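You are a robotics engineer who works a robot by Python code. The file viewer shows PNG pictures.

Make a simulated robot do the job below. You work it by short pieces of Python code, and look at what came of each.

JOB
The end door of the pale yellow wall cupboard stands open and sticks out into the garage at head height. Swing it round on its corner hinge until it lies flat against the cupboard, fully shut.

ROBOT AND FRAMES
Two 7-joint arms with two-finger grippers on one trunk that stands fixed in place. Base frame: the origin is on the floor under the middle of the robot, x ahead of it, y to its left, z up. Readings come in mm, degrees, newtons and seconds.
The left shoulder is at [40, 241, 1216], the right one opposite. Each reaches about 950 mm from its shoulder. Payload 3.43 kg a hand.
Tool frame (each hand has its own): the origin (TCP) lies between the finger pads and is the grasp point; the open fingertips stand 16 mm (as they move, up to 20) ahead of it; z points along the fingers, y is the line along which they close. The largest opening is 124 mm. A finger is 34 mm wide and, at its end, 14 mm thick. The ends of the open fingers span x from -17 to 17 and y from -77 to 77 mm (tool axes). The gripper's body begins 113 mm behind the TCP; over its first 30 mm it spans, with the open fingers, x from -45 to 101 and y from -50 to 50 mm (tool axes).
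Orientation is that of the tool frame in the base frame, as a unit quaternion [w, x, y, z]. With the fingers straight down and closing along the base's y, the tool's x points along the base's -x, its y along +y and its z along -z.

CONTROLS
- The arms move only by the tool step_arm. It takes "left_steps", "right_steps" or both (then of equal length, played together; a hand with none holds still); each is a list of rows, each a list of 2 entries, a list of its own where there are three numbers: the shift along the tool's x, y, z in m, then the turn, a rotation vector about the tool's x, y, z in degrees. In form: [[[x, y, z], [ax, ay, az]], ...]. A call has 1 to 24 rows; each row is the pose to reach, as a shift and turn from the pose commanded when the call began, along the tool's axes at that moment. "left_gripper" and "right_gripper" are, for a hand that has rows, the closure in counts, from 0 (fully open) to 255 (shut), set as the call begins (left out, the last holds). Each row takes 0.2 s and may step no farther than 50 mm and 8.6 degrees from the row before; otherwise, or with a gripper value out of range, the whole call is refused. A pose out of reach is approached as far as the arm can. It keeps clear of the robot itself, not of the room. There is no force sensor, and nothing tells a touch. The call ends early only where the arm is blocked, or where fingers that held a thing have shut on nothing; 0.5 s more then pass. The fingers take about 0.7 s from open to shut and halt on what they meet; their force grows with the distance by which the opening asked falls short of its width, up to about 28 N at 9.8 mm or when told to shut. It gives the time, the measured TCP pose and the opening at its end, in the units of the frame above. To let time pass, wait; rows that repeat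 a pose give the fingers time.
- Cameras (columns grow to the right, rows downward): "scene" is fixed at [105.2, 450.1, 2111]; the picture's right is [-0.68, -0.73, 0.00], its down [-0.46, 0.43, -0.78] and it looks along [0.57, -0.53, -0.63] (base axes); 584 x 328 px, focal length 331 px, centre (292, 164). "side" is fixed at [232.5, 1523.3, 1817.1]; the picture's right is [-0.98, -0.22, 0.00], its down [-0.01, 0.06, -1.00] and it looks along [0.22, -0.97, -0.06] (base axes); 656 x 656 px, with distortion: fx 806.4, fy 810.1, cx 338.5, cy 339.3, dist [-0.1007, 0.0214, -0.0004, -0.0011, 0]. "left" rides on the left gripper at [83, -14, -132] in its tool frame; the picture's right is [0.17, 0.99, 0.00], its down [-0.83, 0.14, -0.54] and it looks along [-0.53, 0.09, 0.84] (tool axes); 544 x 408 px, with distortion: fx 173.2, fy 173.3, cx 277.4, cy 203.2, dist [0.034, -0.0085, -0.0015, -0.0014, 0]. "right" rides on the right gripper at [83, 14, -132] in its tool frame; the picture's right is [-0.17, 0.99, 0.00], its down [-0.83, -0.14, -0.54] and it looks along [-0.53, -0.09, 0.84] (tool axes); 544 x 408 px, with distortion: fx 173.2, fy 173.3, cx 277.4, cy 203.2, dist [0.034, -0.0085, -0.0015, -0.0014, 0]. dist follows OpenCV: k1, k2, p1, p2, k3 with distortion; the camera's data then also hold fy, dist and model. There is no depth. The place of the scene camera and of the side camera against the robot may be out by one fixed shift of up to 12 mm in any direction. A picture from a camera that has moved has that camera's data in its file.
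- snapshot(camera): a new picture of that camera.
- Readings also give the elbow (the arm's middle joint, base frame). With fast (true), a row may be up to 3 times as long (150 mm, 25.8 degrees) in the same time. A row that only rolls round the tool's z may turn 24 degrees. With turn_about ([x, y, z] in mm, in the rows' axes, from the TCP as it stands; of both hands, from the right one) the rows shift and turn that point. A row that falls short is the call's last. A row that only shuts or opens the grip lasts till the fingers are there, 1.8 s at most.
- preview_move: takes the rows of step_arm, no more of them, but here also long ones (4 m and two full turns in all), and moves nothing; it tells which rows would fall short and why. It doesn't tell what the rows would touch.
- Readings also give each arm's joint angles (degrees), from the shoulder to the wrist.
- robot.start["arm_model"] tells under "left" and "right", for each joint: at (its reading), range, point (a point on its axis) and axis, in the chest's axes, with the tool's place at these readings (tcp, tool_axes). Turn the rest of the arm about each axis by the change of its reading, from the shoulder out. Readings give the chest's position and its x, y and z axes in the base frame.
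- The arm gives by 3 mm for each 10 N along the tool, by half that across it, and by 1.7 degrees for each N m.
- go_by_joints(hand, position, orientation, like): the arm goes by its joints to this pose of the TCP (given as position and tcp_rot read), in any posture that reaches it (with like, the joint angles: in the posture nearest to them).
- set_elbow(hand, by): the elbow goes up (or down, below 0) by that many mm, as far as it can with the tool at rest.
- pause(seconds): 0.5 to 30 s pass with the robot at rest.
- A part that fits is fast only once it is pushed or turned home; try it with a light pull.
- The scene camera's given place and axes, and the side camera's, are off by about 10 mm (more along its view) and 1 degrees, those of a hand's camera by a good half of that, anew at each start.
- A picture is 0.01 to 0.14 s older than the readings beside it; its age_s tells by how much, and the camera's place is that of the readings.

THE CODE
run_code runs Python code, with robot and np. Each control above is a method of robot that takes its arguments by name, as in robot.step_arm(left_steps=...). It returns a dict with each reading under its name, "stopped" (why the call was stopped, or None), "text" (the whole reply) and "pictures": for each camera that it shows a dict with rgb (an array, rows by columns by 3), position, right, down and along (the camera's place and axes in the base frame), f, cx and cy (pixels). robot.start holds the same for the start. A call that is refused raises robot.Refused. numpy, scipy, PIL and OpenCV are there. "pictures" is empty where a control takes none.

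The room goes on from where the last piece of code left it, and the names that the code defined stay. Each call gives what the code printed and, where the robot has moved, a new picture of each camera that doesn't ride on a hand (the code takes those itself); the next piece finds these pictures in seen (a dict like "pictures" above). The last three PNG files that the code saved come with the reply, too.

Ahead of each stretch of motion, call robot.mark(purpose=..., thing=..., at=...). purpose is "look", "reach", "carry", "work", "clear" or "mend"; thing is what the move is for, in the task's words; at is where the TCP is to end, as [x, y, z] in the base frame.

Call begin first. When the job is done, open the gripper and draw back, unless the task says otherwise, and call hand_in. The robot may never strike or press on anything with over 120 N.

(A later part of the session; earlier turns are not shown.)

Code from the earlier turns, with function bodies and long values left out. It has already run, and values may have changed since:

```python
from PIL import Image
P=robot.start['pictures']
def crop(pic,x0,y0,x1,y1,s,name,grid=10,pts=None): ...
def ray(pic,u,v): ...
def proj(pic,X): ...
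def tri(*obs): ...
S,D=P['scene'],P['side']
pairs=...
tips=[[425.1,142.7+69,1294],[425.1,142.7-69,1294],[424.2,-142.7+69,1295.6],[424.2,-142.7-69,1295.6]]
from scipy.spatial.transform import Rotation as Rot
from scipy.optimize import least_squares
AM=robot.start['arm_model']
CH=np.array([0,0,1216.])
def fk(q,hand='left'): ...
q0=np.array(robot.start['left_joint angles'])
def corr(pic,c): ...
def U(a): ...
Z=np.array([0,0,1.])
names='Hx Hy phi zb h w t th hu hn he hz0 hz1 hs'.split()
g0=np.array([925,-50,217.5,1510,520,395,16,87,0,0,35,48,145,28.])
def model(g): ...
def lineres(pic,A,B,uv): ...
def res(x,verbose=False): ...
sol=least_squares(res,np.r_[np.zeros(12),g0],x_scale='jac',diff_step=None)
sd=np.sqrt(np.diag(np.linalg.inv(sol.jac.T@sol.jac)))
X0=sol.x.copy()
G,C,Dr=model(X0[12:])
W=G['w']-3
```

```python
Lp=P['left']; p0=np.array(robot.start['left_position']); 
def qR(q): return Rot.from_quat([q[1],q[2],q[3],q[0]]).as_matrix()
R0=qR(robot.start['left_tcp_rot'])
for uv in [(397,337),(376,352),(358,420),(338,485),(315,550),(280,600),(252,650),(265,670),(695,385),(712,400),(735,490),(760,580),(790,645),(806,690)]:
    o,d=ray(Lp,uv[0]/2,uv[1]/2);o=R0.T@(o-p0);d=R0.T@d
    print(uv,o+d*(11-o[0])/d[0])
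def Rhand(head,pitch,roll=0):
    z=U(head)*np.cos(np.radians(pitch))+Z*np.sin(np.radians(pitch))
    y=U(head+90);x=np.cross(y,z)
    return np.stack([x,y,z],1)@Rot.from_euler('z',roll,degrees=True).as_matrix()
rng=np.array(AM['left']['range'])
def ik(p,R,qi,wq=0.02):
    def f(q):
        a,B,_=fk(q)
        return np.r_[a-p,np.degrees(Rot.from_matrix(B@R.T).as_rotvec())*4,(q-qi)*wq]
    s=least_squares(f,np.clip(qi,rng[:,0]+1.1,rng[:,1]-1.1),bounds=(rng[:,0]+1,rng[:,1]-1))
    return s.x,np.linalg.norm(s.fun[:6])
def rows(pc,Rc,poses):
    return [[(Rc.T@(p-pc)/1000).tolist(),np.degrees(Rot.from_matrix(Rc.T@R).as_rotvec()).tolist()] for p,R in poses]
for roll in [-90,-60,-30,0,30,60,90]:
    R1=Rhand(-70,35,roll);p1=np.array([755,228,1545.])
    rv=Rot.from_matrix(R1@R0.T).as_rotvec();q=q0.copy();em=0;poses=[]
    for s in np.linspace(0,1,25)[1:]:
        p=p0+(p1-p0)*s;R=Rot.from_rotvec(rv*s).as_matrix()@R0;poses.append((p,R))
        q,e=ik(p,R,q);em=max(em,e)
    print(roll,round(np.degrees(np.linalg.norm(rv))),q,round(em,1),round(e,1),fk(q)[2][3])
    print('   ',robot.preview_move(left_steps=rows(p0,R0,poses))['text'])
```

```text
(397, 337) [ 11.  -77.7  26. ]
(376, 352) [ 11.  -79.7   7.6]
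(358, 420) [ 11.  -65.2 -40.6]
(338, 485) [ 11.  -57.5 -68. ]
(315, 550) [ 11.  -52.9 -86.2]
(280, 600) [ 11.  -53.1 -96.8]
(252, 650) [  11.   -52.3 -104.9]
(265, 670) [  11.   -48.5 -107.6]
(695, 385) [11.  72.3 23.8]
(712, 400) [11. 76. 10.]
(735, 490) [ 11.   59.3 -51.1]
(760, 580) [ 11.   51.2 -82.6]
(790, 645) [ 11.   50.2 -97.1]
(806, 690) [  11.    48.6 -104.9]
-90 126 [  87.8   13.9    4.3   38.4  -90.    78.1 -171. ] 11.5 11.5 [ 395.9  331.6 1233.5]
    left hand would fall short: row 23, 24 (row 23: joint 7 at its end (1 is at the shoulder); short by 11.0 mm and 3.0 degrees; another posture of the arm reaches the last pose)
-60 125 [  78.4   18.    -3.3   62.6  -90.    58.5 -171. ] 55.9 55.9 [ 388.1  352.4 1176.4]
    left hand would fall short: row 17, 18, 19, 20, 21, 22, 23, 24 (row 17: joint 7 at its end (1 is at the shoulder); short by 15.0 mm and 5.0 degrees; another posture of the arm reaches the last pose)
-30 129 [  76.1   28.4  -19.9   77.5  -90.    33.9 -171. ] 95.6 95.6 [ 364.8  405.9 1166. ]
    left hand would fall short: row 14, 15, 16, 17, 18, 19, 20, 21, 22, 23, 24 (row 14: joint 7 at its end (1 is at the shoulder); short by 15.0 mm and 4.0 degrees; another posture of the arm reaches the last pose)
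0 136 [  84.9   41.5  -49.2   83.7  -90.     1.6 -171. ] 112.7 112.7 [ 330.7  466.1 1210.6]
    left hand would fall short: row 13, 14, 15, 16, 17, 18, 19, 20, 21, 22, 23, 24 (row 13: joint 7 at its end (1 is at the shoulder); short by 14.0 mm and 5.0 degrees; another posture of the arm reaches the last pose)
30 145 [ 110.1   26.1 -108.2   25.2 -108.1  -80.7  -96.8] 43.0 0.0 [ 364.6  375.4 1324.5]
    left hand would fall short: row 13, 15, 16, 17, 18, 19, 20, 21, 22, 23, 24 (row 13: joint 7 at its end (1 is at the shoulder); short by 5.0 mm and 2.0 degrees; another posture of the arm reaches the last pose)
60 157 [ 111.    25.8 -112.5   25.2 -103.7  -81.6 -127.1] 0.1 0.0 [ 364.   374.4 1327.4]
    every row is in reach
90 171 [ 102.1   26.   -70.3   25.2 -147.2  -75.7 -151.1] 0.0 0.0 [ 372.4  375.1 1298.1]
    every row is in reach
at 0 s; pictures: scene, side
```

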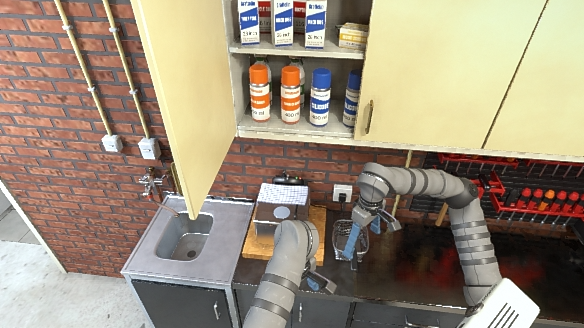

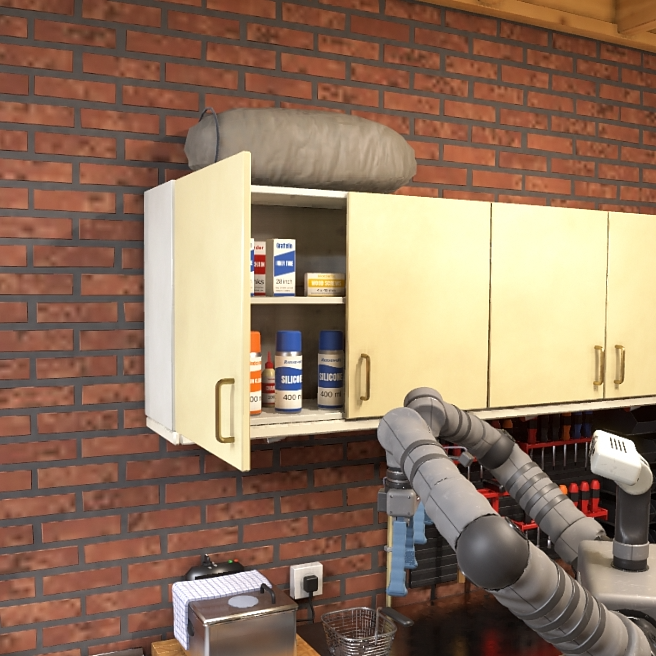

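```python
def hand_spheres(open_=0.):
    s=[]
    for sg in(1,-1):
        for f in np.linspace(0,1,9):
            y=(7+62*open_)*(1-f)+36*f; z=9*(1-f)-100*f; r=7+7*f
            for x in((-10,10) if f==0 else(-5,5)): s.append((x,sg*y,z,r))
    for x in(-25,0,15):
        for y in(-32,0,32):
            for z in(-130,-150): s.append((x,y,z,22))
    s+=[(90,-14,-140,30),(60,-8,-165,22),(0,0,-185,40),(0,0,-215,45),(0,0,-245,58)]
    return np.array(s,float)
def arm_sph(p,R,q,open_=0.,hand='left'):
    s=hand_spheres(open_);c=s[:,:3]@R.T+p;r=s[:,3]
    j=fk(q,hand)[2]
    fa=np.array([j[5]+(j[3]-j[5])*f for f in np.linspace(.1,1,8)]+[j[3]+(j[1]-j[3])*f for f in np.linspace(.1,1,6)])
    return np.r_[c,fa],np.r_[r,[52]*14]
def boxd(c,O,ax,lo,hi):
    l=(c-O)@np.array(ax).T;d=np.maximum(np.array(lo)-l,l-np.array(hi))
    return np.linalg.norm(np.maximum(d,0),axis=1)+np.minimum(d.max(1),0)
cr,rr=arm_sph(np.array(robot.start['right_position']),qR(robot.start['right_tcp_rot']),robot.start['right_joint angles'],1.,'right')
def clear(p,R,q,th,open_=0.):
    c,r=arm_sph(p,R,q,open_)
    O=Dr(0,0,0,th);ax=[U(G['phi']-th),U(G['phi']-90-th),Z]
    dd=boxd(c,O,ax,[0,-16,0],[W,0,G['h']])-r
    hh=boxd(c,O,ax,[W-G['he']-5,0,41],[W-G['he']+5,34,152])-r
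    cc=boxd(c,C(0,0,0),[U(G['phi']),U(G['phi']-90),Z],[0,-320,-28],[2000,-15,G['h']])-r
    ra=(np.linalg.norm(c[:,None]-cr[None],axis=2)-r[:,None]-rr[None]).min()
    dr=(boxd(cr,O,ax,[0,-16,0],[W,34,G['h']])-rr).min()
    return np.array([dd.min(),dd.argmin(),hh.min(),cc.min(),ra,dr])
def prof(n,a=0.25,b=0.25):
    t=(np.arange(n)+.5)/n;v=np.minimum(1,np.minimum(t/a,(1-t)/b));v=np.sin(v*np.pi/2)
    return np.cumsum(v)/v.sum()
def bez(Ps,s):
    Ps=[np.array(p,float) for p in Ps]
    while len(Ps)>1: Ps=[a*(1-s)+b*s for a,b in zip(Ps[:-1],Ps[1:])]
    return Ps[0]
def contact(th,R,r=325,z=1545,gap=0):
    n=U(G['phi']-90-th);s=hand_spheres();s=s[s[:,2]>5]
    off=(-(s[:,:3]@R.T)@n+s[:,3]).max()
    return Dr(r,off+gap,z-G['zb'],th)
for roll in[-180,-135,90]:
    print('roll',roll)
    R1=Rhand(-62,33,roll);p1=contact(G['th'],R1,gap=30)
    rv=Rot.from_matrix(R1@R0.T).as_rotvec();q=q0.copy();poses=[];print(p1,np.degrees(np.linalg.norm(rv)))
    for i,s in enumerate(prof(24,.15,.2)):
        p=bez([p0,p0+[130,20,-20],p1+[10,5,-170],p1],s);R=Rot.from_rotvec(rv*s).as_matrix()@R0;poses.append((p,R))
        q,e=ik(p,R,q)
        if i%2: print(i,p,q,round(e,1),clear(p,R,q,G['th']))
    print(robot.preview_move(left_steps=rows(p0,R0,poses))['text'])
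    for th in np.linspace(90,0,7):
        R=Rhand(-70,33,roll);p=contact(th,R);q,e=ik(p,R,q);print('th',th,p,q,round(e,1),clear(p,R,q,th))
```

```text
roll -180
[ 769.2  227.  1545. ] 151.54709583457043
1 [ 440.9  145.3 1308.3] [ 134.1   34.3  -97.2   90.4  -96.2  131.8 -164.8] 0.0 [174.2  58.  201.  429.4 190.4 379.9]
3 [ 479.5  152.7 1307.7] [ 128.1   35.7  -95.8   80.4  -91.7  130.4 -165.3] 0.0 [100.1  58.  131.1 423.2 204.9 379.9]
5 [ 523.2  162.2 1312.4] [ 122.4   35.2  -94.6   67.4  -86.7  130.9 -167.7] 0.0 [ 39.9  58.   78.2 418.5 223.8 379.9]
7 [ 568.   173.  1322.5] [ 114.2   32.4  -86.    51.6  -89.5  137.3 -171. ] 0.9 [ 30.5  58.   71.6 415.9 252.4 379.9]
9 [ 612.2  184.3 1338.1] [ 108.9   28.5  -78.3   36.   -90.   140.6 -171. ] 8.5 [ 42.   49.   94.7 411.3 288.  379.9]
11 [ 654.1  195.4 1358.9] [ 106.5   23.   -71.7   18.4  -90.   143.5 -171. ] 17.8 [ 40.1  54.   88.5 387.8 324.4 379.9]
13 [ 692.   205.8 1384.9] [ 104.4   20.9  -60.3   10.2  -85.6  135.7 -159.3] 29.2 [ 47.3  54.   84.3 364.4 353.6 379.9]
15 [ 724.2  214.9 1415.9] [ 101.6   21.1  -47.1   10.2  -79.4  121.4 -141.8] 32.6 [ 67.7  19.   88.5 344.  356.9 379.9]
17 [ 749.   221.8 1452. ] [ 100.3   20.2  -36.8   10.2  -74.2  108.2 -127.2] 26.9 [ 38.3   1.   80.  329.9 355.6 379.9]
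19 [ 764.6  226.1 1492.7] [ 100.5   18.6  -29.    10.2  -69.7   95.6 -114.8] 12.6 [ 25.    1.   48.8 323.9 351.1 379.9]
21 [ 769.5  227.2 1529.8] [ 94.2  20.1 -22.2  26.6 -64.9  76.1 -95.9] 0.0 [ 24.9  13.   18.9 322.5 360.6 379.9]
23 [ 769.2  227.  1545. ] [ 90.2  21.  -20.1  36.8 -63.9  65.5 -85.8] 0.0 [ 16.8  15.    5.  322.5 367.  379.9]
left hand would fall short: row 9, 10, 11, 12, 13, 14, 15, 16, 17, 18, 19, 20, 21, 22, 23, 24 (row 9: joint 7 at its end (1 is at the shoulder); short by 8.0 mm and 2.0 degrees; another posture of the arm reaches the last pose)
th 90.0 [ 746.8  208.5 1545. ] [ 90.9  20.2 -20.7  35.4 -62.8  73.  -86.5] 0.0 [ -1.5  12.    4.3 318.9 362.9 379.5]
th 75.0 [ 687.3  151.2 1545. ] [ 78.6  23.  -20.   66.9 -63.7  52.9 -65.8] 0.0 [  0.    0.    4.  312.3 318.2 296.3]
th 60.0 [ 643.8   79.9 1545. ] [ 75.4  22.4 -24.7  81.9 -67.6  38.3 -51.5] 0.0 [ -0.    0.    4.8 285.3 237.  193.9]
th 45.0 [ 619.8   -1.1 1545. ] [ 77.   19.3 -32.7  87.7 -73.3  25.7 -39.5] 0.0 [  0.    0.    8.5 238.2 167.1  98.8]
th 30.0 [ 617.7  -86.6 1545. ] [ 80.7  12.3 -40.2  84.4 -77.9  17.  -33.2] 0.0 [ -0.    0.   14.7 173.8 104.2  59.4]
th 15.0 [ 637.8 -169.5 1545. ] [ 82.3  -0.9 -38.4  71.7 -76.9  18.  -44.6] 0.0 [ 0.  18.  19.6 97.2 81.7 83.5]
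th 0.0 [ 677.9 -243.1 1545. ] [ 86.8 -17.9 -25.1  46.4 -69.7  28.6 -75.8] 0.0 [  0.   18.   22.2  15.   65.5 173.9]
roll -135
[ 772.   229.3 1545. ] 134.89034414987412
1 [ 440.9  145.3 1308.3] [ 134.    35.2  -96.1   92.1  -96.5  130.1 -163.7] 0.0 [181.7  58.  208.9 433.3 190.7 379.9]
3 [ 479.6  152.8 1307.7] [ 127.8   38.7  -92.5   86.2  -92.5  124.2 -162.1] 0.0 [125.6  58.  157.3 433.4 205.3 379.9]
5 [ 523.5  162.5 1312.4] [ 121.7   40.8  -88.9   78.   -87.5  118.8 -162.1] 0.0 [ 81.7  58.  118.8 434.2 224.5 379.9]
7 [ 568.7  173.5 1322.5] [ 116.1   40.9  -85.2   68.   -81.8  114.8 -163.5] 0.0 [ 60.6  37.  107.8 433.6 253.  379.9]
9 [ 613.2  185.1 1338.1] [ 111.3   39.   -81.4   56.2  -76.   112.5 -165.7] 0.0 [ 50.8  37.  103.8 409.8 288.1 379.9]
11 [ 655.5  196.6 1358.9] [ 107.8   35.   -77.6   42.4  -70.5  112.1 -168.3] 0.0 [ 54.7  48.  107.2 385.4 325.9 379.9]
13 [ 693.8  207.3 1384.9] [ 104.2   27.7  -63.8   24.8  -76.5  116.3 -171. ] 0.2 [ 58.6  35.  101.4 362.7 362.3 379.9]
15 [ 726.4  216.7 1415.9] [ 104.1   21.4  -46.1   10.3  -84.8  115.3 -170.6] 5.7 [ 62.6  27.   91.6 343.4 359.2 379.9]
17 [ 751.5  223.9 1452. ] [ 102.4   20.6  -36.9   10.2  -78.7  103.9 -161.4] 8.2 [ 38.2  19.   72.3 331.4 358.  379.9]
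19 [ 767.3  228.4 1492.7] [ 101.7   19.   -29.    10.2  -72.9   93.1 -153.7] 3.4 [ 25.3   1.   45.1 324.9 353.1 379.9]
21 [ 772.3  229.5 1529.8] [ 105.3   15.8  -24.6    3.   -68.4   87.7 -152.6] 5.0 [ 30.    1.   27.  322.5 341.1 379.9]
23 [ 772.   229.3 1545. ] [ 105.7   15.   -22.9    3.   -66.    84.4 -150.9] 10.0 [ 26.3  11.   19.5 322.2 338.3 379.9]
left hand would fall short: row 16, 17, 18, 19, 20 (row 16: joint 7 at its end (1 is at the shoulder); short by 24.0 mm and 6.0 degrees; another posture of the arm reaches the last pose)
th 90.0 [ 748.8  210.1 1545. ] [ 105.6   14.3  -24.     3.   -66.4   91.8 -150.2] 9.2 [  0.    1.    2.7 319.3 333.7 379.5]
th 75.0 [ 687.5  151.5 1545. ] [ 107.    11.   -27.     3.   -66.5   98.5 -153.5] 56.9 [ -0.    1.   12.  313.  314.6 296.3]
th 60.0 [ 643.2   78.2 1545. ] [ 108.1    5.3  -29.3    3.   -64.2   99.5 -155.8] 92.0 [ -0.    1.   17.7 285.  233.2 193.9]
th 45.0 [ 619.5   -4.  1545. ] [ 108.4   -2.2  -30.     3.   -59.9   94.3 -157.2] 108.2 [  0.    0.   18.3 236.8 162.   98.8]
th 30.0 [ 617.7  -87.1 1545. ] [  70.2  -11.6   -7.9   84.3 -117.7   50.4  -86.3] 0.0 [ -0.    0.   19.8 174.  105.5  59.4]
th 15.0 [ 637.5 -168.9 1545. ] [  74.   -19.5   -9.1   71.9 -115.    44.1  -94.5] 0.0 [ 0.   0.  20.5 98.5 65.2 83.5]
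th 0.0 [ 678.3 -243.5 1545. ] [  85.4  -22.   -14.9   46.1  -84.5   33.8 -118.7] 0.0 [  0.    0.   19.6  15.   55.2 173.9]
roll 90
[ 771.2  228.6 1545. ] 166.74255086922855
1 [ 440.9  145.3 1308.3] [ 137.3   33.6  -97.6   96.  -100.9  129.3 -165.9] 0.0 [211.2  41.  242.6 431.6 167.3 379.9]
3 [ 479.6  152.7 1307.7] [ 137.3   35.3  -97.3  100.7 -108.1  120.7 -167.1] 0.0 [203.1  40.  241.8 429.9 169.  379.9]
5 [ 523.5  162.4 1312.4] [ 136.3   38.4  -97.1  106.  -116.6  110.7 -167.8] 0.0 [188.3  40.  228.4 430.8 182.3 379.9]
7 [ 568.5  173.4 1322.5] [ 133.9   42.5  -97.3  110.6 -126.1   99.4 -168.5] 0.0 [169.5  40.  211.4 433.  199.7 379.9]
9 [ 613.   184.9 1338.1] [ 129.9   47.2  -97.3  113.4 -136.    86.1 -169.2] 0.0 [147.2  40.  191.8 408.5 223.5 379.9]
11 [ 655.2  196.3 1358.9] [ 124.1   51.7  -96.4  113.1 -145.4   69.8 -169.6] 0.0 [116.4  12.  166.6 384.5 250.9 379.9]
13 [ 693.4  206.9 1384.9] [ 117.1   54.8  -94.1  108.9 -153.1   50.  -168.8] 0.0 [ 86.1  12.  135.4 362.3 284.  379.9]
15 [ 725.8  216.2 1415.9] [ 109.    55.3  -88.9  100.2 -160.1   27.8 -165.9] 0.0 [ 60.4  12.  105.7 343.6 322.9 379.9]
17 [ 750.8  223.3 1452. ] [  99.4   52.   -78.4   87.1 -163.     4.1 -166. ] 0.0 [ 38.4  12.   75.6 330.9 365.9 379.9]
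19 [ 766.6  227.8 1492.7] [  96.5   44.9  -72.3   68.9 -160.9  -22.7 -165.6] 0.0 [ 28.7  18.   40.4 326.  378.5 379.9]
21 [ 771.5  228.9 1529.8] [  98.6   35.5  -69.3   47.5 -158.1  -48.3 -161.6] 0.0 [ 30.7  18.   13.2 324.9 378.5 379.9]
23 [ 771.2  228.6 1545. ] [ 100.8   29.9  -68.    35.  -156.6  -60.9 -158.6] 0.0 [ 30.   18.    8.3 324.4 378.5 379.9]
every row is in reach
th 90.0 [ 748.6  209.9 1545. ] [ 100.7   28.6  -67.1   33.8 -154.   -69.  -152.2] 0.0 [  0.   18.   -5.3 319.8 378.5 379.5]
th 75.0 [ 688.2  152.5 1545. ] [  95.9   39.1  -65.4   66.5 -157.2  -43.7 -164.8] 0.0 [  0.   18.   -1.1 313.2 317.7 296.3]
th 60.0 [ 644.    80.6 1545. ] [  92.8   38.5  -61.3   81.4 -163.   -27.2 -171. ] 2.2 [ -0.   18.    8.4 286.1 235.4 193.9]
th 45.0 [ 619.8   -1.3 1545. ] [  97.6   33.4  -66.3   83.2 -163.   -21.4 -171. ] 23.4 [  0.   18.   17.5 238.6 164.8  98.8]
th 30.0 [ 617.8  -87.7 1545. ] [ 101.9   23.8  -70.6   77.1 -163.   -19.  -171. ] 38.9 [  0.   18.   23.2 173.4 108.3  59.4]
th 15.0 [ 638.4 -170.8 1545. ] [ 104.1   10.1  -72.3   61.6 -163.   -22.5 -171. ] 45.1 [-0.  19.  22.1 96.4 88.7 83.5]
th 0.0 [ 678.2 -243.5 1545. ] [ 108.2  -22.   -59.7    4.5 -163.   -53.  -171. ] 30.7 [  0.   19.   19.8  15.   64.4 173.9]
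at 0 s; pictures: scene, side
```

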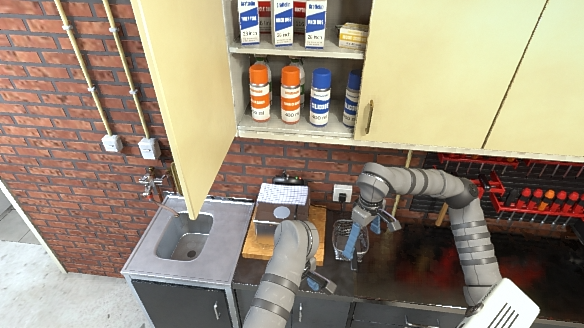

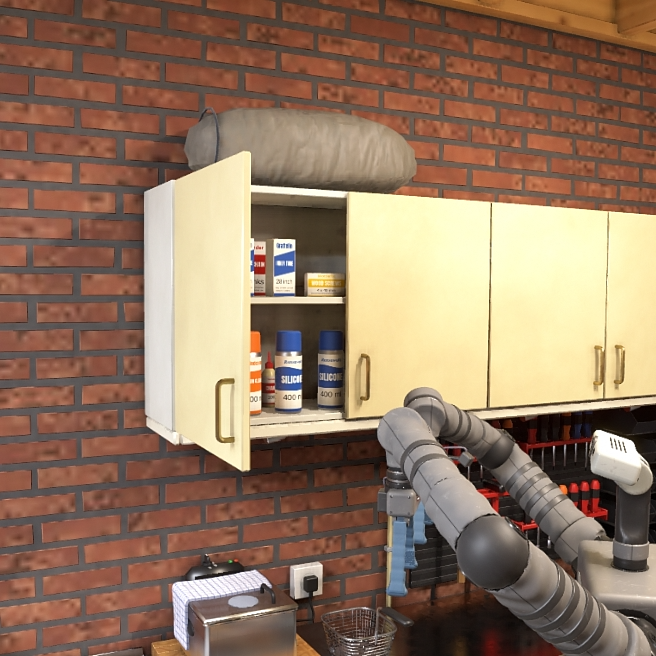

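```python
RC,ZC,PIT,ROLL=318,1533,33,-180
R1=Rhand(-62,PIT,ROLL);p1=contact(G['th'],R1,RC,ZC,gap=30)
q1,e=ik(p1,R1,np.array([90.2,22,-25,36.8,-63.9,65.5,-85.8]));print(p1,q1,e,clear(p1,R1,q1,G['th']))
ss=np.linspace(0,1,21)
def f(x):
    qs=np.array([bez([q0,x[:7],x[7:],q1],s) for s in ss]);F=[fk(q) for q in qs]
    ps=np.array([a[0] for a in F])
    w=np.array([np.degrees(Rot.from_matrix(F[i+1][1]@F[i][1].T).as_rotvec()) for i in range(len(F)-1)])
    cl=np.array([clear(a[0],a[1],q,G['th']) for a,q in zip(F,qs)])
    need=np.interp(ss,[0,.75,1],[50,50,20])
    return np.r_[np.diff(ps,axis=0).ravel()*.25,w.ravel(),np.diff(qs,axis=0).ravel()*.6,np.maximum(0,need-cl[:,0])*2,np.maximum(0,need-cl[:,2])*2,np.maximum(0,33-qs[:,3])*4,np.maximum(0,np.interp(ss,[0,.4],[-165,-150])-qs[:,6])*3]
so=least_squares(f,np.r_[q0+(q1-q0)/3,q0+(q1-q0)*2/3],max_nfev=40)
xx=so.x
fine=np.linspace(0,1,201);F=[fk(bez([q0,xx[:7],xx[7:],q1],s)) for s in fine]
ds=[np.hypot(np.linalg.norm(F[i+1][0]-F[i][0])/6,np.degrees(Rot.from_matrix(F[i+1][1]@F[i][1].T).magnitude())) for i in range(200)]
cs=np.r_[0,np.cumsum(ds)];cs/=cs[-1]
poses=[];q=q0.copy();pp,RR=p0,R0
for i,s in enumerate(np.interp(prof(24,.15,.2),cs,fine)):
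    p,R,_=fk(bez([q0,xx[:7],xx[7:],q1],s));R=Rot.from_matrix(R).as_matrix();poses.append((p,R));q,e=ik(p,R,q)
    print(i,p,q,round(e,1),clear(p,R,q,G['th']),round(np.linalg.norm(p-pp)),round(np.degrees(Rot.from_matrix(R@RR.T).magnitude()),1));pp,RR=p,R
print(robot.preview_move(left_steps=rows(p0,R0,poses))['text'])
app=poses;qa=q.copy()
for hend,pend in[(-70,33),(-62,30),(-56,25)]:
    q=qa.copy();push=[]
    for th in np.linspace(90,-2,10):
        R=Rhand(np.interp(th,[0,90],[hend,-70]),np.interp(th,[0,90],[pend,PIT]),ROLL);p=contact(th,R,RC,ZC);q,e=ik(p,R,q);push.append((p,R));print('th',round(th),p,q,round(e,1),clear(p,R,q,th))
    print(robot.preview_move(left_steps=rows(p0,R0,app[1::2]+push))['text'])
```

```text
[ 773.7  221.6 1533. ] [ 89.2  21.  -21.7  37.1 -61.3  64.8 -87.3] 0.000660765293689622 [ 19.4  13.   18.8 315.6 367.3 379.9]
0 [ 427.5  144.1 1312. ] [ 136.5   33.7  -97.4   93.4  -97.5  132.5 -164.4] 0.0 [201.7  58.  227.8 434.1 177.  379.9] 3 1.8
1 [ 435.9  145.6 1316.1] [ 134.9   34.9  -96.3   91.3  -96.2  131.6 -162.6] 0.0 [183.4  58.  210.8 435.5 191.5 379.9] 10 4.7
2 [ 448.8  147.6 1322.2] [ 132.6   36.4  -94.5   88.   -94.   130.  -160. ] 0.0 [158.3  58.  187.6 436.7 198.  379.9] 14 6.9
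3 [ 464.2  149.9 1329.3] [ 129.9   37.9  -92.5   84.4  -91.3  127.9 -157. ] 0.0 [132.8  58.  164.5 438.4 200.6 379.9] 17 7.7
4 [ 480.5  152.4 1336.4] [ 127.2   39.1  -90.4   80.7  -88.4  125.7 -154.1] 0.0 [111.3  58.  145.4 440.4 205.3 379.9] 18 7.7
5 [ 497.5  155.2 1343.8] [ 124.4   40.   -88.3   77.   -85.3  123.2 -151.1] 0.0 [ 95.3  58.  131.3 442.7 212.3 379.9] 19 7.6
6 [ 515.1  158.6 1351.1] [ 121.6   40.7  -86.2   73.3  -82.1  120.5 -148.2] 0.0 [ 85.8  58.  122.7 443.9 221.9 379.9] 19 7.6
7 [ 533.3  162.7 1358.5] [ 118.9   41.3  -84.    69.7  -78.7  117.8 -145.3] 0.0 [ 68.7  37.  117.  438.4 233.8 379.9] 20 7.5
8 [ 552.   167.5 1365.8] [ 116.2   41.6  -81.9   66.2  -75.1  114.8 -142.5] 0.0 [ 56.8  37.  108.9 428.3 248.1 379.9] 21 7.5
9 [ 571.   173.1 1373. ] [ 113.5   41.8  -79.7   62.8  -71.5  111.8 -139.6] 0.0 [ 53.9  37.  107.3 418.8 263.5 379.9] 21 7.4
10 [ 590.2  179.3 1380. ] [ 110.8   41.8  -77.6   59.5  -67.8  108.7 -136.7] 0.0 [ 53.6  42.  107.7 409.7 279.2 379.9] 21 7.4
11 [ 609.6  186.3 1386.8] [ 108.2   41.6  -75.4   56.4  -64.1  105.5 -133.8] 0.0 [ 52.8  48.  105.6 401.2 296.4 379.9] 22 7.4
12 [ 629.   193.8 1393.5] [ 105.6   41.3  -73.1   53.4  -60.2  102.1 -130.9] 0.0 [ 53.4  35.  106.6 393.1 313.9 379.9] 22 7.4
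13 [ 648.4  201.6 1400.2] [ 103.2   40.7  -70.9   50.6  -56.4   98.6 -127.8] 0.0 [ 57.3  33.  109.1 385.4 329.3 379.9] 22 7.4
14 [ 667.7  209.5 1407.1] [ 100.9   40.   -68.6   47.9  -52.5   95.  -124.6] 0.0 [ 61.3  31.  110.1 377.9 345.7 379.9] 22 7.4
15 [ 686.7  217.2 1414.6] [  98.7   39.1  -66.2   45.5  -48.7   91.1 -121.3] 0.0 [ 65.2  29.  108.2 370.4 362.7 379.9] 22 7.4
16 [ 705.4  224.2 1423.2] [  96.8   38.   -63.8   43.3  -44.8   87.  -117.8] 0.0 [ 60.   19.  101.5 362.5 378.5 379.9] 22 7.4
17 [ 723.4  230.  1433.8] [  95.2   36.6  -61.4   41.3  -41.    82.6 -114.1] 0.0 [ 50.5  19.   91.1 354.4 378.5 379.9] 22 7.4
18 [ 740.4  233.8 1447.6] [  94.    34.9  -58.9   39.6  -37.2   77.8 -110.1] 0.0 [ 41.9   1.   78.9 346.  378.5 379.9] 22 7.3
19 [ 755.3  234.6 1466.2] [  93.4   33.   -56.4   38.3  -33.6   72.6 -105.9] 0.0 [ 33.1   1.   64.9 337.1 378.5 379.9] 24 7.1
20 [ 766.   232.  1488.7] [  93.5   31.   -54.3   37.5  -30.4   67.5 -102. ] 0.0 [ 31.5   1.   49.3 328.8 378.5 379.9] 25 6.2
21 [ 771.6  227.4 1511. ] [ 94.   29.4 -52.6  37.2 -28.1  63.3 -98.8] 0.0 [ 28.1   9.   35.4 321.8 378.5 379.9] 23 4.6
22 [ 773.4  223.2 1527.1] [ 94.6  28.3 -51.7  37.1 -26.7  60.6 -96.9] 0.0 [ 22.   13.   23.3 317.1 378.5 379.9] 17 2.7
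23 [ 773.7  221.6 1533. ] [ 94.8  27.9 -51.3  37.1 -26.3  59.6 -96.2] 0.0 [ 19.4  13.   18.8 315.6 378.5 379.9] 6 0.9
every row is in reach
th 90 [ 751.3  203.1 1533. ] [ 95.4  26.9 -52.2  35.7 -26.6  67.8 -96.1] 0.0 [ -0.8   8.   18.2 311.9 378.5 379.5]
th 80 [ 710.1  166.7 1533. ] [ 88.9  33.5 -49.9  59.4 -21.7  49.8 -88.8] 0.0 [  0.    0.   17.8 309.6 345.7 325.5]
th 70 [ 675.5  123.3 1533. ] [ 86.   35.4 -49.2  73.1 -19.   37.1 -84.4] 0.0 [ -0.    0.   18.  298.3 290.7 260.3]
th 59 [ 648.9   74.1 1533. ] [ 85.   34.4 -49.9  81.8 -17.3  26.5 -81.4] 0.0 [  0.    0.   18.8 277.6 237.6 189.3]
th 49 [ 631.2   20.6 1533. ] [ 85.4  30.9 -51.5  86.3 -16.5  17.8 -79.5] 0.0 [  0.    0.   20.5 247.7 189.  122.4]
th 39 [ 623.2  -35.6 1533. ] [ 86.3  25.4 -53.3  86.8 -16.4  11.3 -79.1] 0.0 [  0.    0.   23.6 209.5 142.8  71.4]
th 29 [ 625.4  -92.9 1533. ] [ 87.1  18.  -54.2  83.1 -17.3   8.  -80.2] 0.0 [ -0.    0.   26.  164.  105.4  59.3]
th 18 [ 638.  -148.9 1533. ] [ 87.8   9.2 -53.7  75.1 -19.2   8.5 -83.2] 0.0 [ -0.   18.   28.8 112.9  88.8  69.6]
th 8 [ 659.5 -200.3 1533. ] [ 88.7  -0.6 -51.2  62.5 -21.8  13.4 -89. ] 0.0 [  0.   18.   31.3  59.7  93.1 120.3]
th -2 [ 689.9 -247.4 1533. ] [  92.5  -12.3  -46.    41.4  -23.3   24.5 -100.3] 0.0 [  0.   18.   31.6   4.   80.  187.7]
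every row is in reach
th 90 [ 751.3  203.1 1533. ] [ 95.4  26.9 -52.2  35.7 -26.6  67.8 -96.1] 0.0 [ -0.8   8.   18.2 311.9 378.5 379.5]
th 80 [ 710.   166.5 1533. ] [ 88.9  34.1 -50.1  60.5 -21.7  48.2 -88.1] 0.0 [ -0.    0.   17.7 309.7 345.7 325.5]
th 70 [ 675.4  123.1 1533. ] [ 86.3  36.4 -50.   74.9 -19.1  34.2 -83.1] 0.0 [ -0.    0.   17.6 298.4 290.8 260.3]
th 59 [ 648.8   73.9 1533. ] [ 86.1  35.8 -51.7  84.1 -17.5  22.1 -79.1] 0.0 [  0.    0.   18.  277.6 237.9 189.3]
th 49 [ 631.1   20.5 1533. ] [ 87.5  32.9 -54.6  89.2 -16.2  11.7 -76.4] 0.0 [  0.    0.   19.  247.9 186.2 122.4]
th 39 [ 623.2  -35.6 1533. ] [ 89.4  27.9 -57.7  90.2 -15.3   3.5 -75.1] 0.0 [  0.    0.   21.4 209.9 137.6  71.4]
th 29 [ 625.4  -92.6 1533. ] [ 91.   21.  -59.8  87.2 -15.3  -1.8 -75.2] 0.0 [ -0.    0.   24.3 164.7  96.9  59.3]
th 18 [ 637.9 -148.7 1533. ] [ 92.   12.6 -60.4  80.  -16.9  -3.5 -76.6] 0.0 [ -0.    0.   26.6 113.7  76.7  69.6]
th 8 [ 659.9 -201.  1533. ] [ 92.3   3.  -58.5  68.6 -20.3  -0.9 -79.9] 0.0 [  0.   18.   29.4  59.4  73.8 120.3]
th -2 [ 690.3 -247.8 1533. ] [ 93.   -8.6 -52.4  51.3 -24.8   7.4 -88.2] 0.0 [ -0.   18.   31.5   4.1  73.6 187.7]
every row is in reach
th 90 [ 751.3  203.1 1533. ] [ 95.4  26.9 -52.2  35.7 -26.6  67.8 -96.1] 0.0 [ -0.8   8.   18.2 311.9 378.5 379.5]
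th 80 [ 709.9  166.5 1533. ] [ 89.1  34.6 -50.5  61.3 -21.9  47.2 -87.4] 0.0 [ -0.    0.   17.4 309.7 345.7 325.5]
th 70 [ 675.3  122.9 1533. ] [ 87.3  37.4 -51.4  76.1 -19.5  32.1 -81.3] 0.0 [  0.    0.   16.9 298.5 290.9 260.3]
th 59 [ 648.7   73.7 1533. ] [ 88.2  37.5 -54.5  85.7 -17.8  19.  -76.2] 0.0 [  0.    0.   16.9 277.8 237.4 189.3]
th 49 [ 631.1   20.3 1533. ] [ 91.3  35.3 -59.4  91.1 -15.8   7.4 -72.5] 0.0 [ -0.    0.   17.4 248.1 184.1 122.4]
th 39 [ 623.2  -35.7 1533. ] [ 95.   30.8 -64.4  92.4 -13.2  -2.3 -70.5] 0.0 [  0.    0.   19.1 210.2 133.7  71.4]
th 29 [ 625.4  -92.6 1533. ] [ 98.   24.2 -68.3  89.8 -11.2  -9.2 -69.9] 0.0 [ -0.    0.   21.8 165.2  90.9  59.3]
th 18 [ 637.8 -148.5 1533. ] [100.   16.2 -70.5  83.2 -10.7 -12.6 -70.1] 0.0 [ -0.    0.   24.7 114.5  66.5  69.6]
th 8 [ 660.3 -201.6 1533. ] [101.1   7.1 -71.1  72.4 -12.3 -12.1 -71.1] 0.0 [  0.    0.   27.   59.6  53.2 120.3]
th -2 [ 690.9 -248.5 1533. ] [101.1  -3.5 -68.4  56.6 -17.2  -6.3 -74. ] 0.0 [  0.   18.   30.1   4.1  47.2 187.7]
every row is in reach
at 0 s; pictures: scene, side
```

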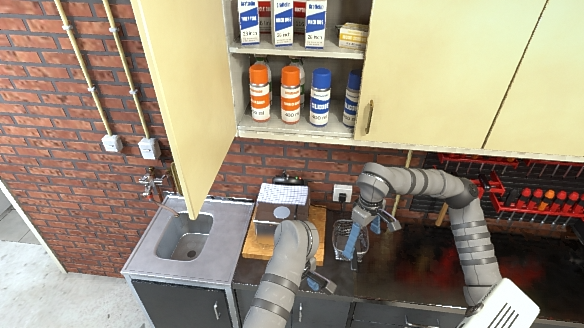

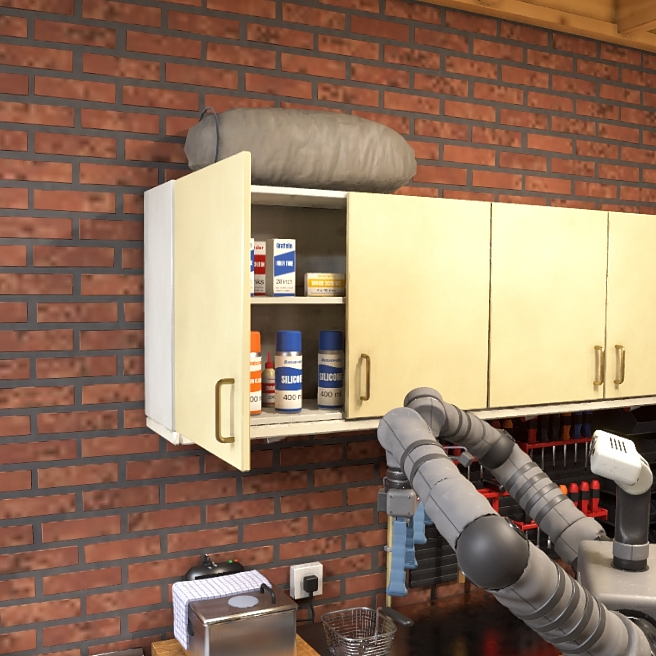

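```python
robot.mark(purpose="reach",thing="end door of the pale yellow wall cupboard",at=app[-1][0].tolist())
r=robot.step_arm(left_steps=rows(p0,R0,app),left_gripper=255)
print(r['text']); pc,Rc=app[-1]
print(pc,np.degrees(Rot.from_matrix(qR(r['left_tcp_rot'])@Rc.T).as_rotvec()))
r1=r
L1=robot.snapshot(camera='left')['pictures']['left']
def doorpts(th): return [Dr(W,0,0,th),Dr(W,-15,0,th),Dr(0,0,0,th),Dr(W,0,100,th),Dr(W-G['he'],0,G['hz0'],th),Dr(W-G['he'],0,G['hz1'],th),C(G['w'],0,0),C(G['w'],0,G['h']),C(2*G['w'],0,0)]
crop(L1,0,0,544,408,2,'a.png',grid=50,pts=proj(L1,doorpts(G['th'])))
```

```text
t: 5.3
left_position: [771.9, 222.9, 1533.6]
left_tcp_rot: [0.452, 0.409, -0.247, 0.753]
left_finger_gap: 0.1
left_joint angles: [94.8, 27.7, -50.4, 36.7, -27.8, 60.3, -95.9]
left_elbow: [375.4, 391.2, 1267.3]
right_position: [424.2, -142.6, 1311.6]
right_tcp_rot: [0.001, 0.0, 1.0, 0.001]
right_finger_gap: 124.0
right_joint angles: [130.9, 33.5, -89.3, 94.2, -107.2, 140.8, -167.1]
right_elbow: [284.6, -418.8, 1426.0]
left joints allow a turn about the tool's z of: [80.0, -290.0]
chest position: [0.9, -0.8, 1216.3]
chest axes: [[1.0, 0.0, 0.0], [0.0, 1.0, 0.0], [0.0, 0.0, 1.0]]
[ 773.7  221.6 1533. ] [ 0.1 -0.1 -0. ]
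at 5 s; pictures: scene, side, a.png
```

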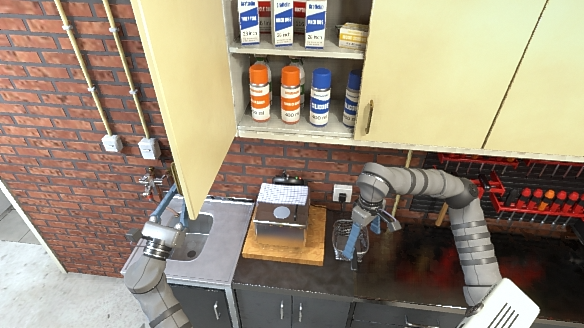

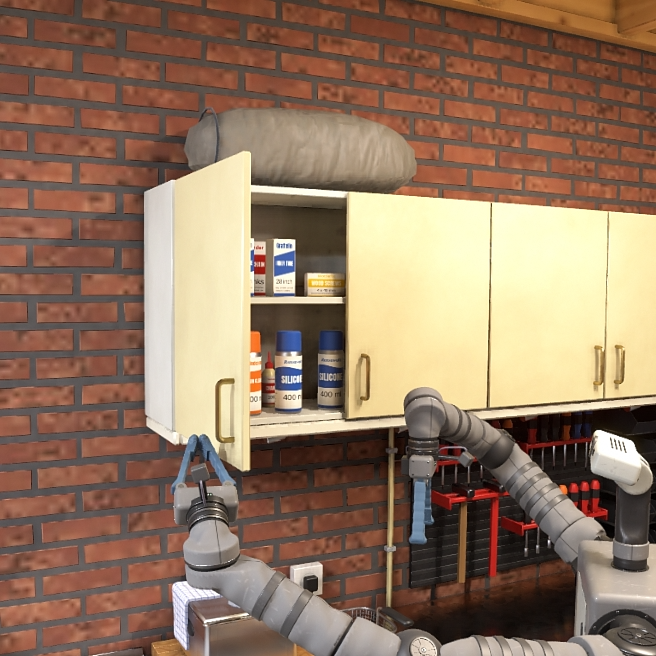

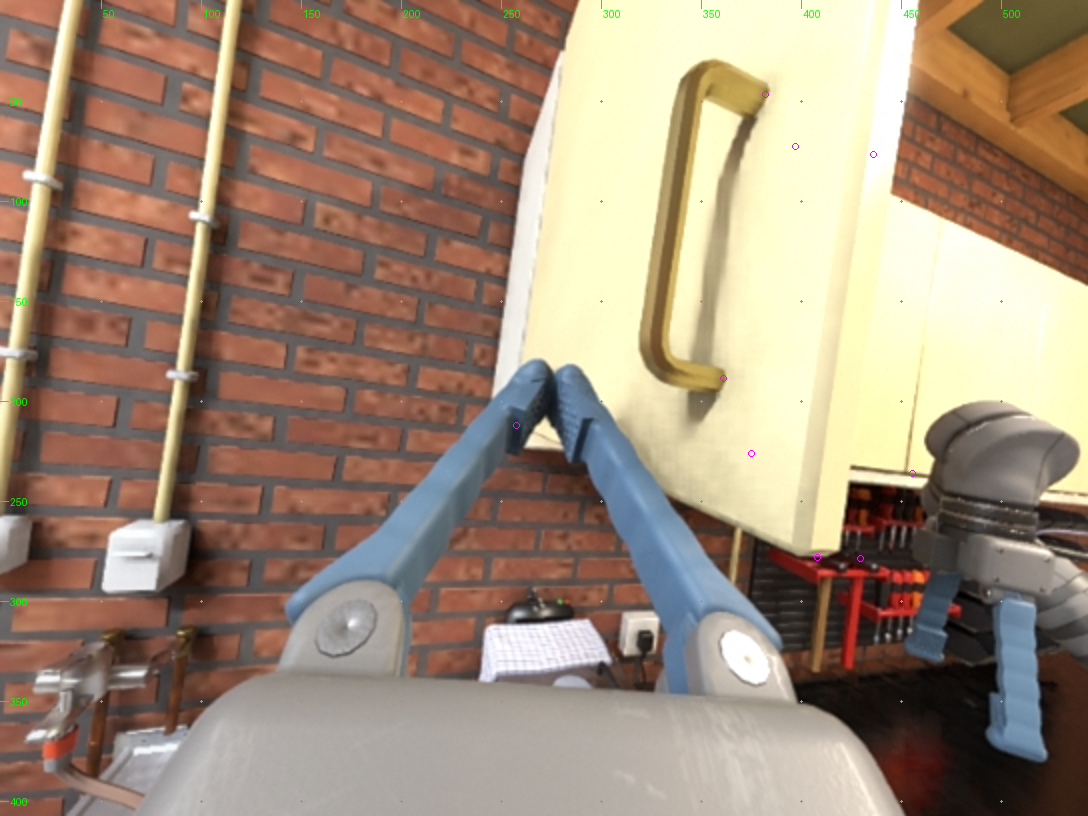

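```python
S1,D1=seen['scene'],seen['side']
pm1=np.array(r1['left_position']);Rm1=qR(r1['left_tcp_rot'])
sc,dc=corr(S1,X0[:6]),corr(D1,X0[6:12])
tp=[pm1+Rm1@np.array(v) for v in[(13,7,12),(13,-7,12),(0,0,0),(83,-14,-132)]]
crop(D1,160,410,270,540,8,'a.png',pts=proj(dc,tp))
crop(L1,310,160,480,295,7,'b.png')
crop(L1,330,0,500,130,7,'c.png')
```

```text
at 5 s; pictures: a.png, b.png, c.png
```

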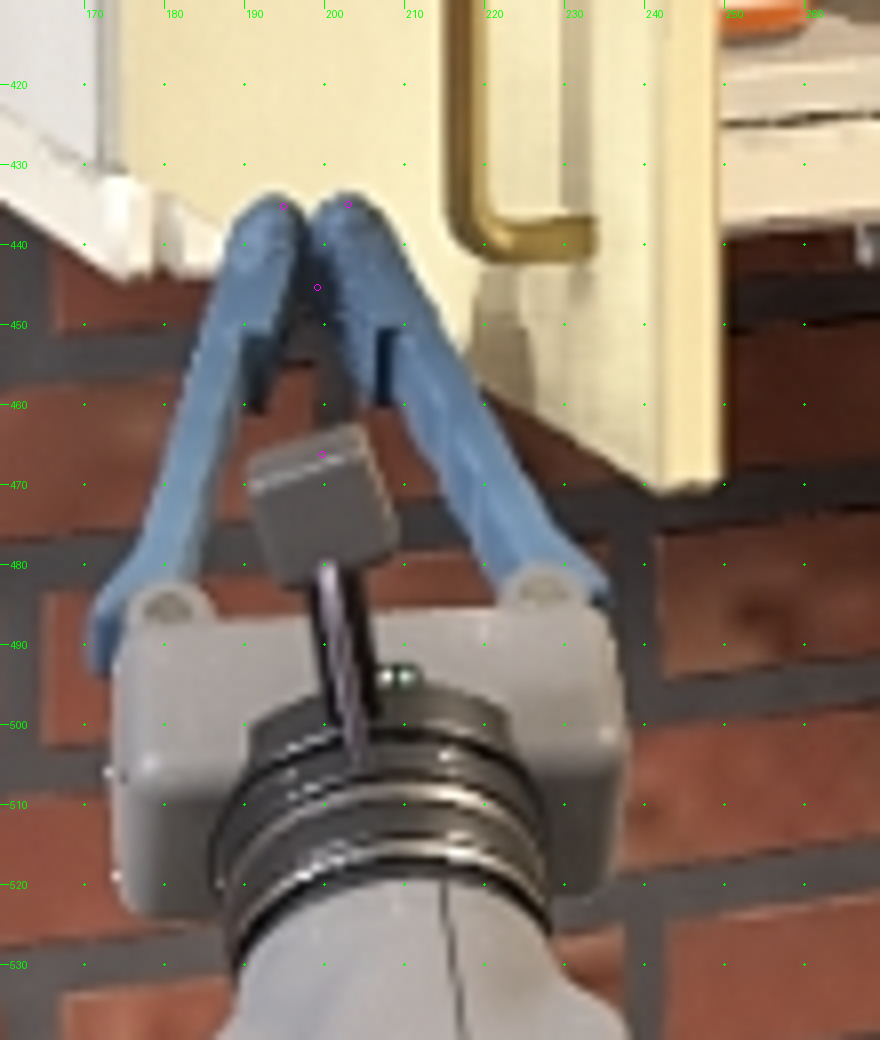

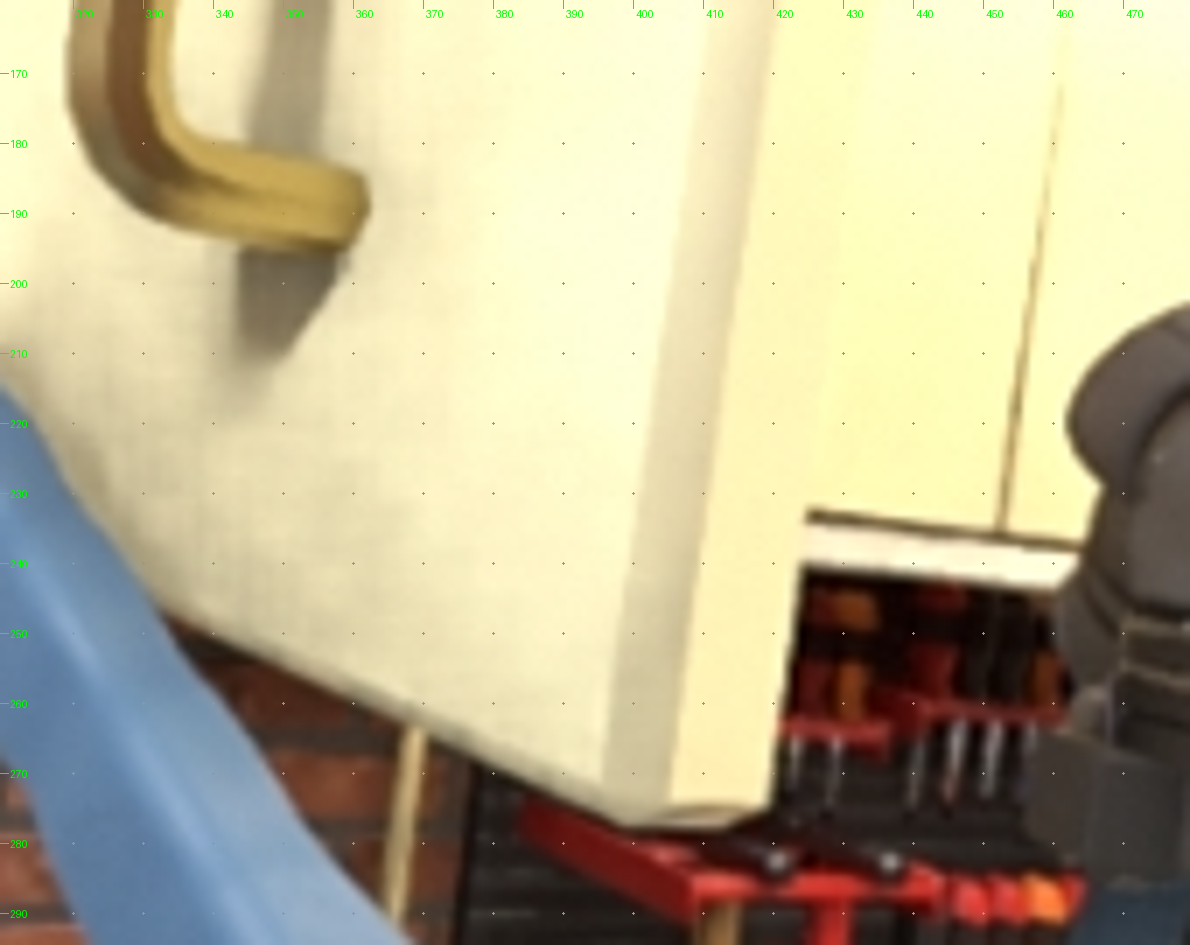

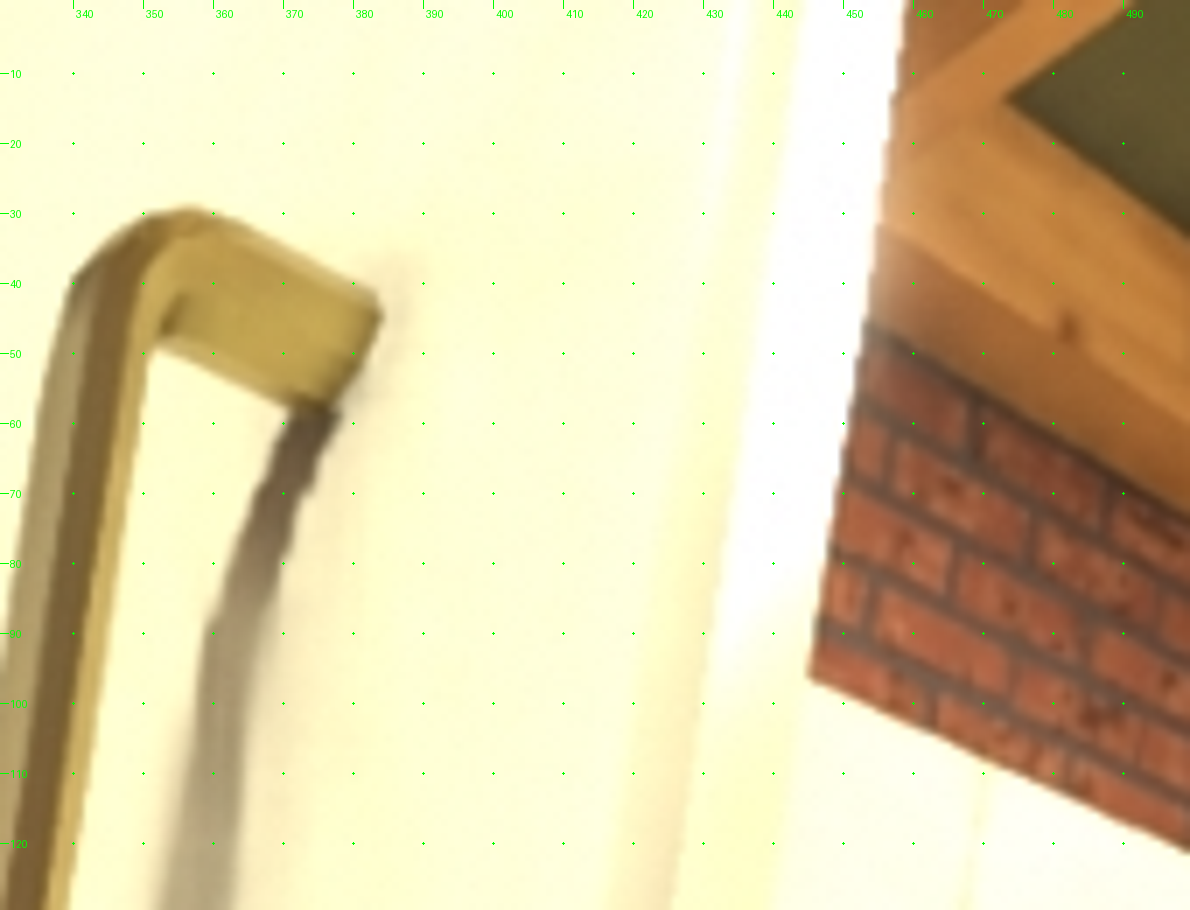

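```python
def corr_hand(pic,R,c): return corr(pic,np.r_[R@c[:3],R@c[3:]])
def res2(x,verbose=False):
    r=list(res(x[:26]));G,C,Dr=model(x[12:26]);w,h,t=G['w'],G['h'],G['t'];W=w-3
    l=corr_hand(L1,Rm1,x[26:32]);d=corr(D,x[6:12]);e=[]
    for X,uv,sg in[(Dr(W,0,0),(401,278.5),2),(Dr(W,-t,0),(420,278),2),(Dr(W-G['he'],0,G['hz0']),(358,189),1.5),(Dr(W-G['he'],0,G['hz1']),(379,50),1.5),(C(2*w-1.5,0,0),(452.6,235),.7),(C(2*w-1.5,0,h),(470,108.3),.7)]:
        e+=list((proj(l,X)[0]-uv)/sg)
    e+=[v/1. for v in lineres(l,Dr(0,0,0),Dr(0,0,h),(268.5,115))]
    e+=[v/1. for v in lineres(l,pm1+Rm1@[0,0,14],pm1+Rm1@[17,0,14],(276,186))]
    e+=[(proj(d,pm1+Rm1@[13,0,12])[0,0]-198.3)/.6]
    if verbose:print(np.array(e))
    return np.r_[r,e,x[26:29]/4,x[29:32]/.5]
sol=least_squares(res2,np.r_[X0,np.zeros(6)],x_scale='jac');res2(sol.x,True)
sd=np.sqrt(np.diag(np.linalg.inv(sol.jac.T@sol.jac)))
print(sol.x[:12],sol.x[26:]);print({k:(round(a,1),round(b,1)) for k,a,b in zip(names,sol.x[12:].tolist(),sd[12:].tolist())})
old=C(RC,0,0);X1=sol.x.copy();G,C,Dr=model(X1[12:26]);W=G['w']-3;print(old,C(RC,0,0),(C(RC,0,0)-old)@U(G['phi']-90))
RP=Rhand(-70,PIT,ROLL)
# the push: on from here along the arc, the hand turning onto the door over the first rows
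Hh=C(G['hu'],G['hn'],0)
ths=G['th']+5.0; the=4.0
dlt=pc-contact(ths,Rc,RC,ZC);print(dlt)
push=[];q=np.array(r1['left_joint angles']);pp=pc
for s in prof(24,.3,.3):
    th=ths+(the-ths)*s;k=min(1,(ths-th)/7);k2=min(1,(ths-th)/20)
    R=Rhand(-62-8*k,PIT,ROLL);p=contact(th,R,RC,ZC)+dlt*(1-k2);push.append((p,R));q,e=ik(p,R,q)
    print(round(th,1),p,round(np.linalg.norm(p-pp)),q,round(e,1),clear(p,R,q,min(th,G['th'])));pp=p
print(robot.preview_move(left_steps=rows(pc,Rc,push))['text'])
```

```text
[ 0.2 -0.5  0.7 -0.  -0.1  0.4 -0.6 -0.  -0.4  0.6  0.2 -0.5 -1.   0.3
  0.5]
[ -4.1  11.7   9.2  -0.6  -0.1  -0.2   0.5 -11.2  -9.7  -0.1   0.4   0.1] [ 1.3  1.3 -1.1 -0.4 -0.1 -0.1]
{'Hx': (941.0, 2.0), 'Hy': (-52.3, 4.1), 'phi': (219.8, 0.3), 'zb': (1502.6, 1.4), 'h': (524.5, 1.7), 'w': (411.0, 1.9), 't': (14.2, 0.7), 'th': (90.1, 0.3), 'hu': (0.8, 2.9), 'hn': (0.4, 1.3), 'he': (37.8, 0.7), 'hz0': (46.7, 0.8), 'hz1': (146.5, 0.9), 'hs': (28.8, 1.1)}
[ 697.1 -255.2 1503.3] [ 696.6 -255.8 1502.6] -0.1489303952087934
[1.5 4.6 0. ]
94.6 [ 771.4  220.  1533. ] 3 [ 94.4  27.8 -50.2  37.5 -27.5  60.1 -95.6] 0.0 [ 18.   13.   18.1 315.2 378.5 379.2]
93.0 [ 764.6  215.4 1533. ] 8 [ 94.2  28.1 -50.3  38.5 -27.4  61.  -95.2] 0.0 [ 12.   13.   17.5 314.7 378.5 379.2]
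90.5 [ 753.8  207.4 1533. ] 13 [ 93.8  28.4 -50.4  39.9 -27.1  62.7 -94.5] 0.0 [  2.    8.   16.9 313.9 378.5 379.2]
87.2 [ 739.6  195.9 1533. ] 18 [ 92.8  29.3 -50.1  43.8 -26.3  62.2 -93.1] 0.0 [  2.6   0.   16.8 313.1 378.5 364.9]
83.1 [ 722.9  180.7 1533. ] 23 [ 90.1  31.9 -49.2  53.2 -24.4  55.1 -90. ] 0.0 [  1.8   0.   17.  312.  364.7 343.7]
78.6 [ 705.4  162.2 1533. ] 25 [ 88.   33.7 -48.6  61.4 -22.8  48.3 -87.4] 0.0 [  0.8   0.   17.2 309.  339.3 317.7]
73.8 [ 688.4  141.5 1533. ] 27 [ 86.4  34.7 -48.2  68.3 -21.5  42.  -85.1] 0.0 [  0.    0.   17.4 304.  312.7 287.7]
69.0 [ 673.2  120.  1533. ] 26 [ 85.4  35.1 -48.2  73.9 -20.5  36.4 -83.1] 0.0 [  0.    0.   17.5 297.2 286.7 255.3]
64.1 [ 659.7   97.2 1533. ] 27 [ 84.8  34.8 -48.5  78.5 -19.7  31.2 -81.4] 0.0 [ -0.    0.   17.8 288.2 261.2 221.3]
59.3 [ 648.1   73.2 1533. ] 27 [ 84.6  34.  -49.1  82.  -19.1  26.4 -80. ] 0.0 [ -0.    0.   18.3 277.2 236.4 187.9]
54.4 [ 638.6   48.2 1533. ] 27 [ 84.7  32.7 -49.9  84.6 -18.7  22.  -78.9] 0.0 [ -0.    0.   18.9 264.1 213.  155.5]
49.6 [ 631.2   22.4 1533. ] 27 [ 85.   30.9 -50.8  86.4 -18.4  18.  -78. ] 0.0 [ -0.    0.   19.9 249.1 190.4 124.4]
44.7 [ 626.   -4. 1533.] 27 [ 85.5  28.5 -51.8  87.2 -18.3  14.6 -77.5] 0.0 [  0.    0.   21.3 232.1 167.6  96.6]
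39.9 [ 623.   -30.8 1533. ] 27 [ 86.   25.8 -52.7  87.1 -18.3  11.7 -77.4] 0.0 [ -0.    0.   22.9 213.4 146.2  74.4]
35.0 [ 622.3  -58.  1533. ] 27 [ 86.4  22.6 -53.4  86.  -18.6   9.6 -77.6] 0.0 [ -0.    0.   24.3 193.  126.3  61.1]
30.2 [ 624.   -85.2 1533. ] 27 [ 86.9  19.  -53.9  84.  -19.    8.2 -78.2] 0.0 [ -0.    0.   25.4 171.  109.2  59.1]
25.3 [ 628.  -112.2 1533. ] 27 [ 87.2  15.1 -54.   81.1 -19.8   7.7 -79.2] 0.0 [ -0.    0.   26.7 147.7  95.8  57.8]
20.5 [ 634.2 -138.6 1533. ] 27 [ 87.5  10.9 -53.7  77.2 -20.7   8.  -80.7] 0.0 [ -0.    0.   28.  123.4  88.8  63.5]
16.0 [ 641.8 -162.1 1533. ] 25 [ 87.7   6.8 -53.   72.7 -21.8   9.2 -82.6] 0.0 [  0.   18.   29.5 100.4  87.9  79.1]
12.0 [ 650.1 -182.5 1533. ] 22 [ 88.    3.  -51.9  67.9 -23.   11.1 -84.8] 0.0 [-0.  18.  30.7 79.5 88.6 98.9]
8.6 [ 658. -199. 1533.] 18 [ 88.4  -0.4 -50.8  63.2 -23.9  13.1 -87. ] 0.0 [  0.   18.   31.2  61.7  92.  118.2]
6.1 [ 664.6 -211.1 1533. ] 14 [ 88.8  -3.1 -49.6  59.2 -24.7  15.1 -89.1] 0.0 [ -0.   18.   31.6  48.2  96.7 133.8]
4.5 [ 669.  -218.4 1533. ] 9 [ 89.2  -4.8 -48.8  56.4 -25.1  16.5 -90.5] 0.0 [ -0.   18.   31.8  39.8  97.6 143.8]
4.0 [ 670.5 -220.9 1533. ] 3 [ 89.3  -5.4 -48.6  55.4 -25.3  17.  -91. ] 0.0 [ -0.   18.   31.9  36.9  97.7 147.3]
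every row is in reach
at 5 s; pictures: scene, side
```

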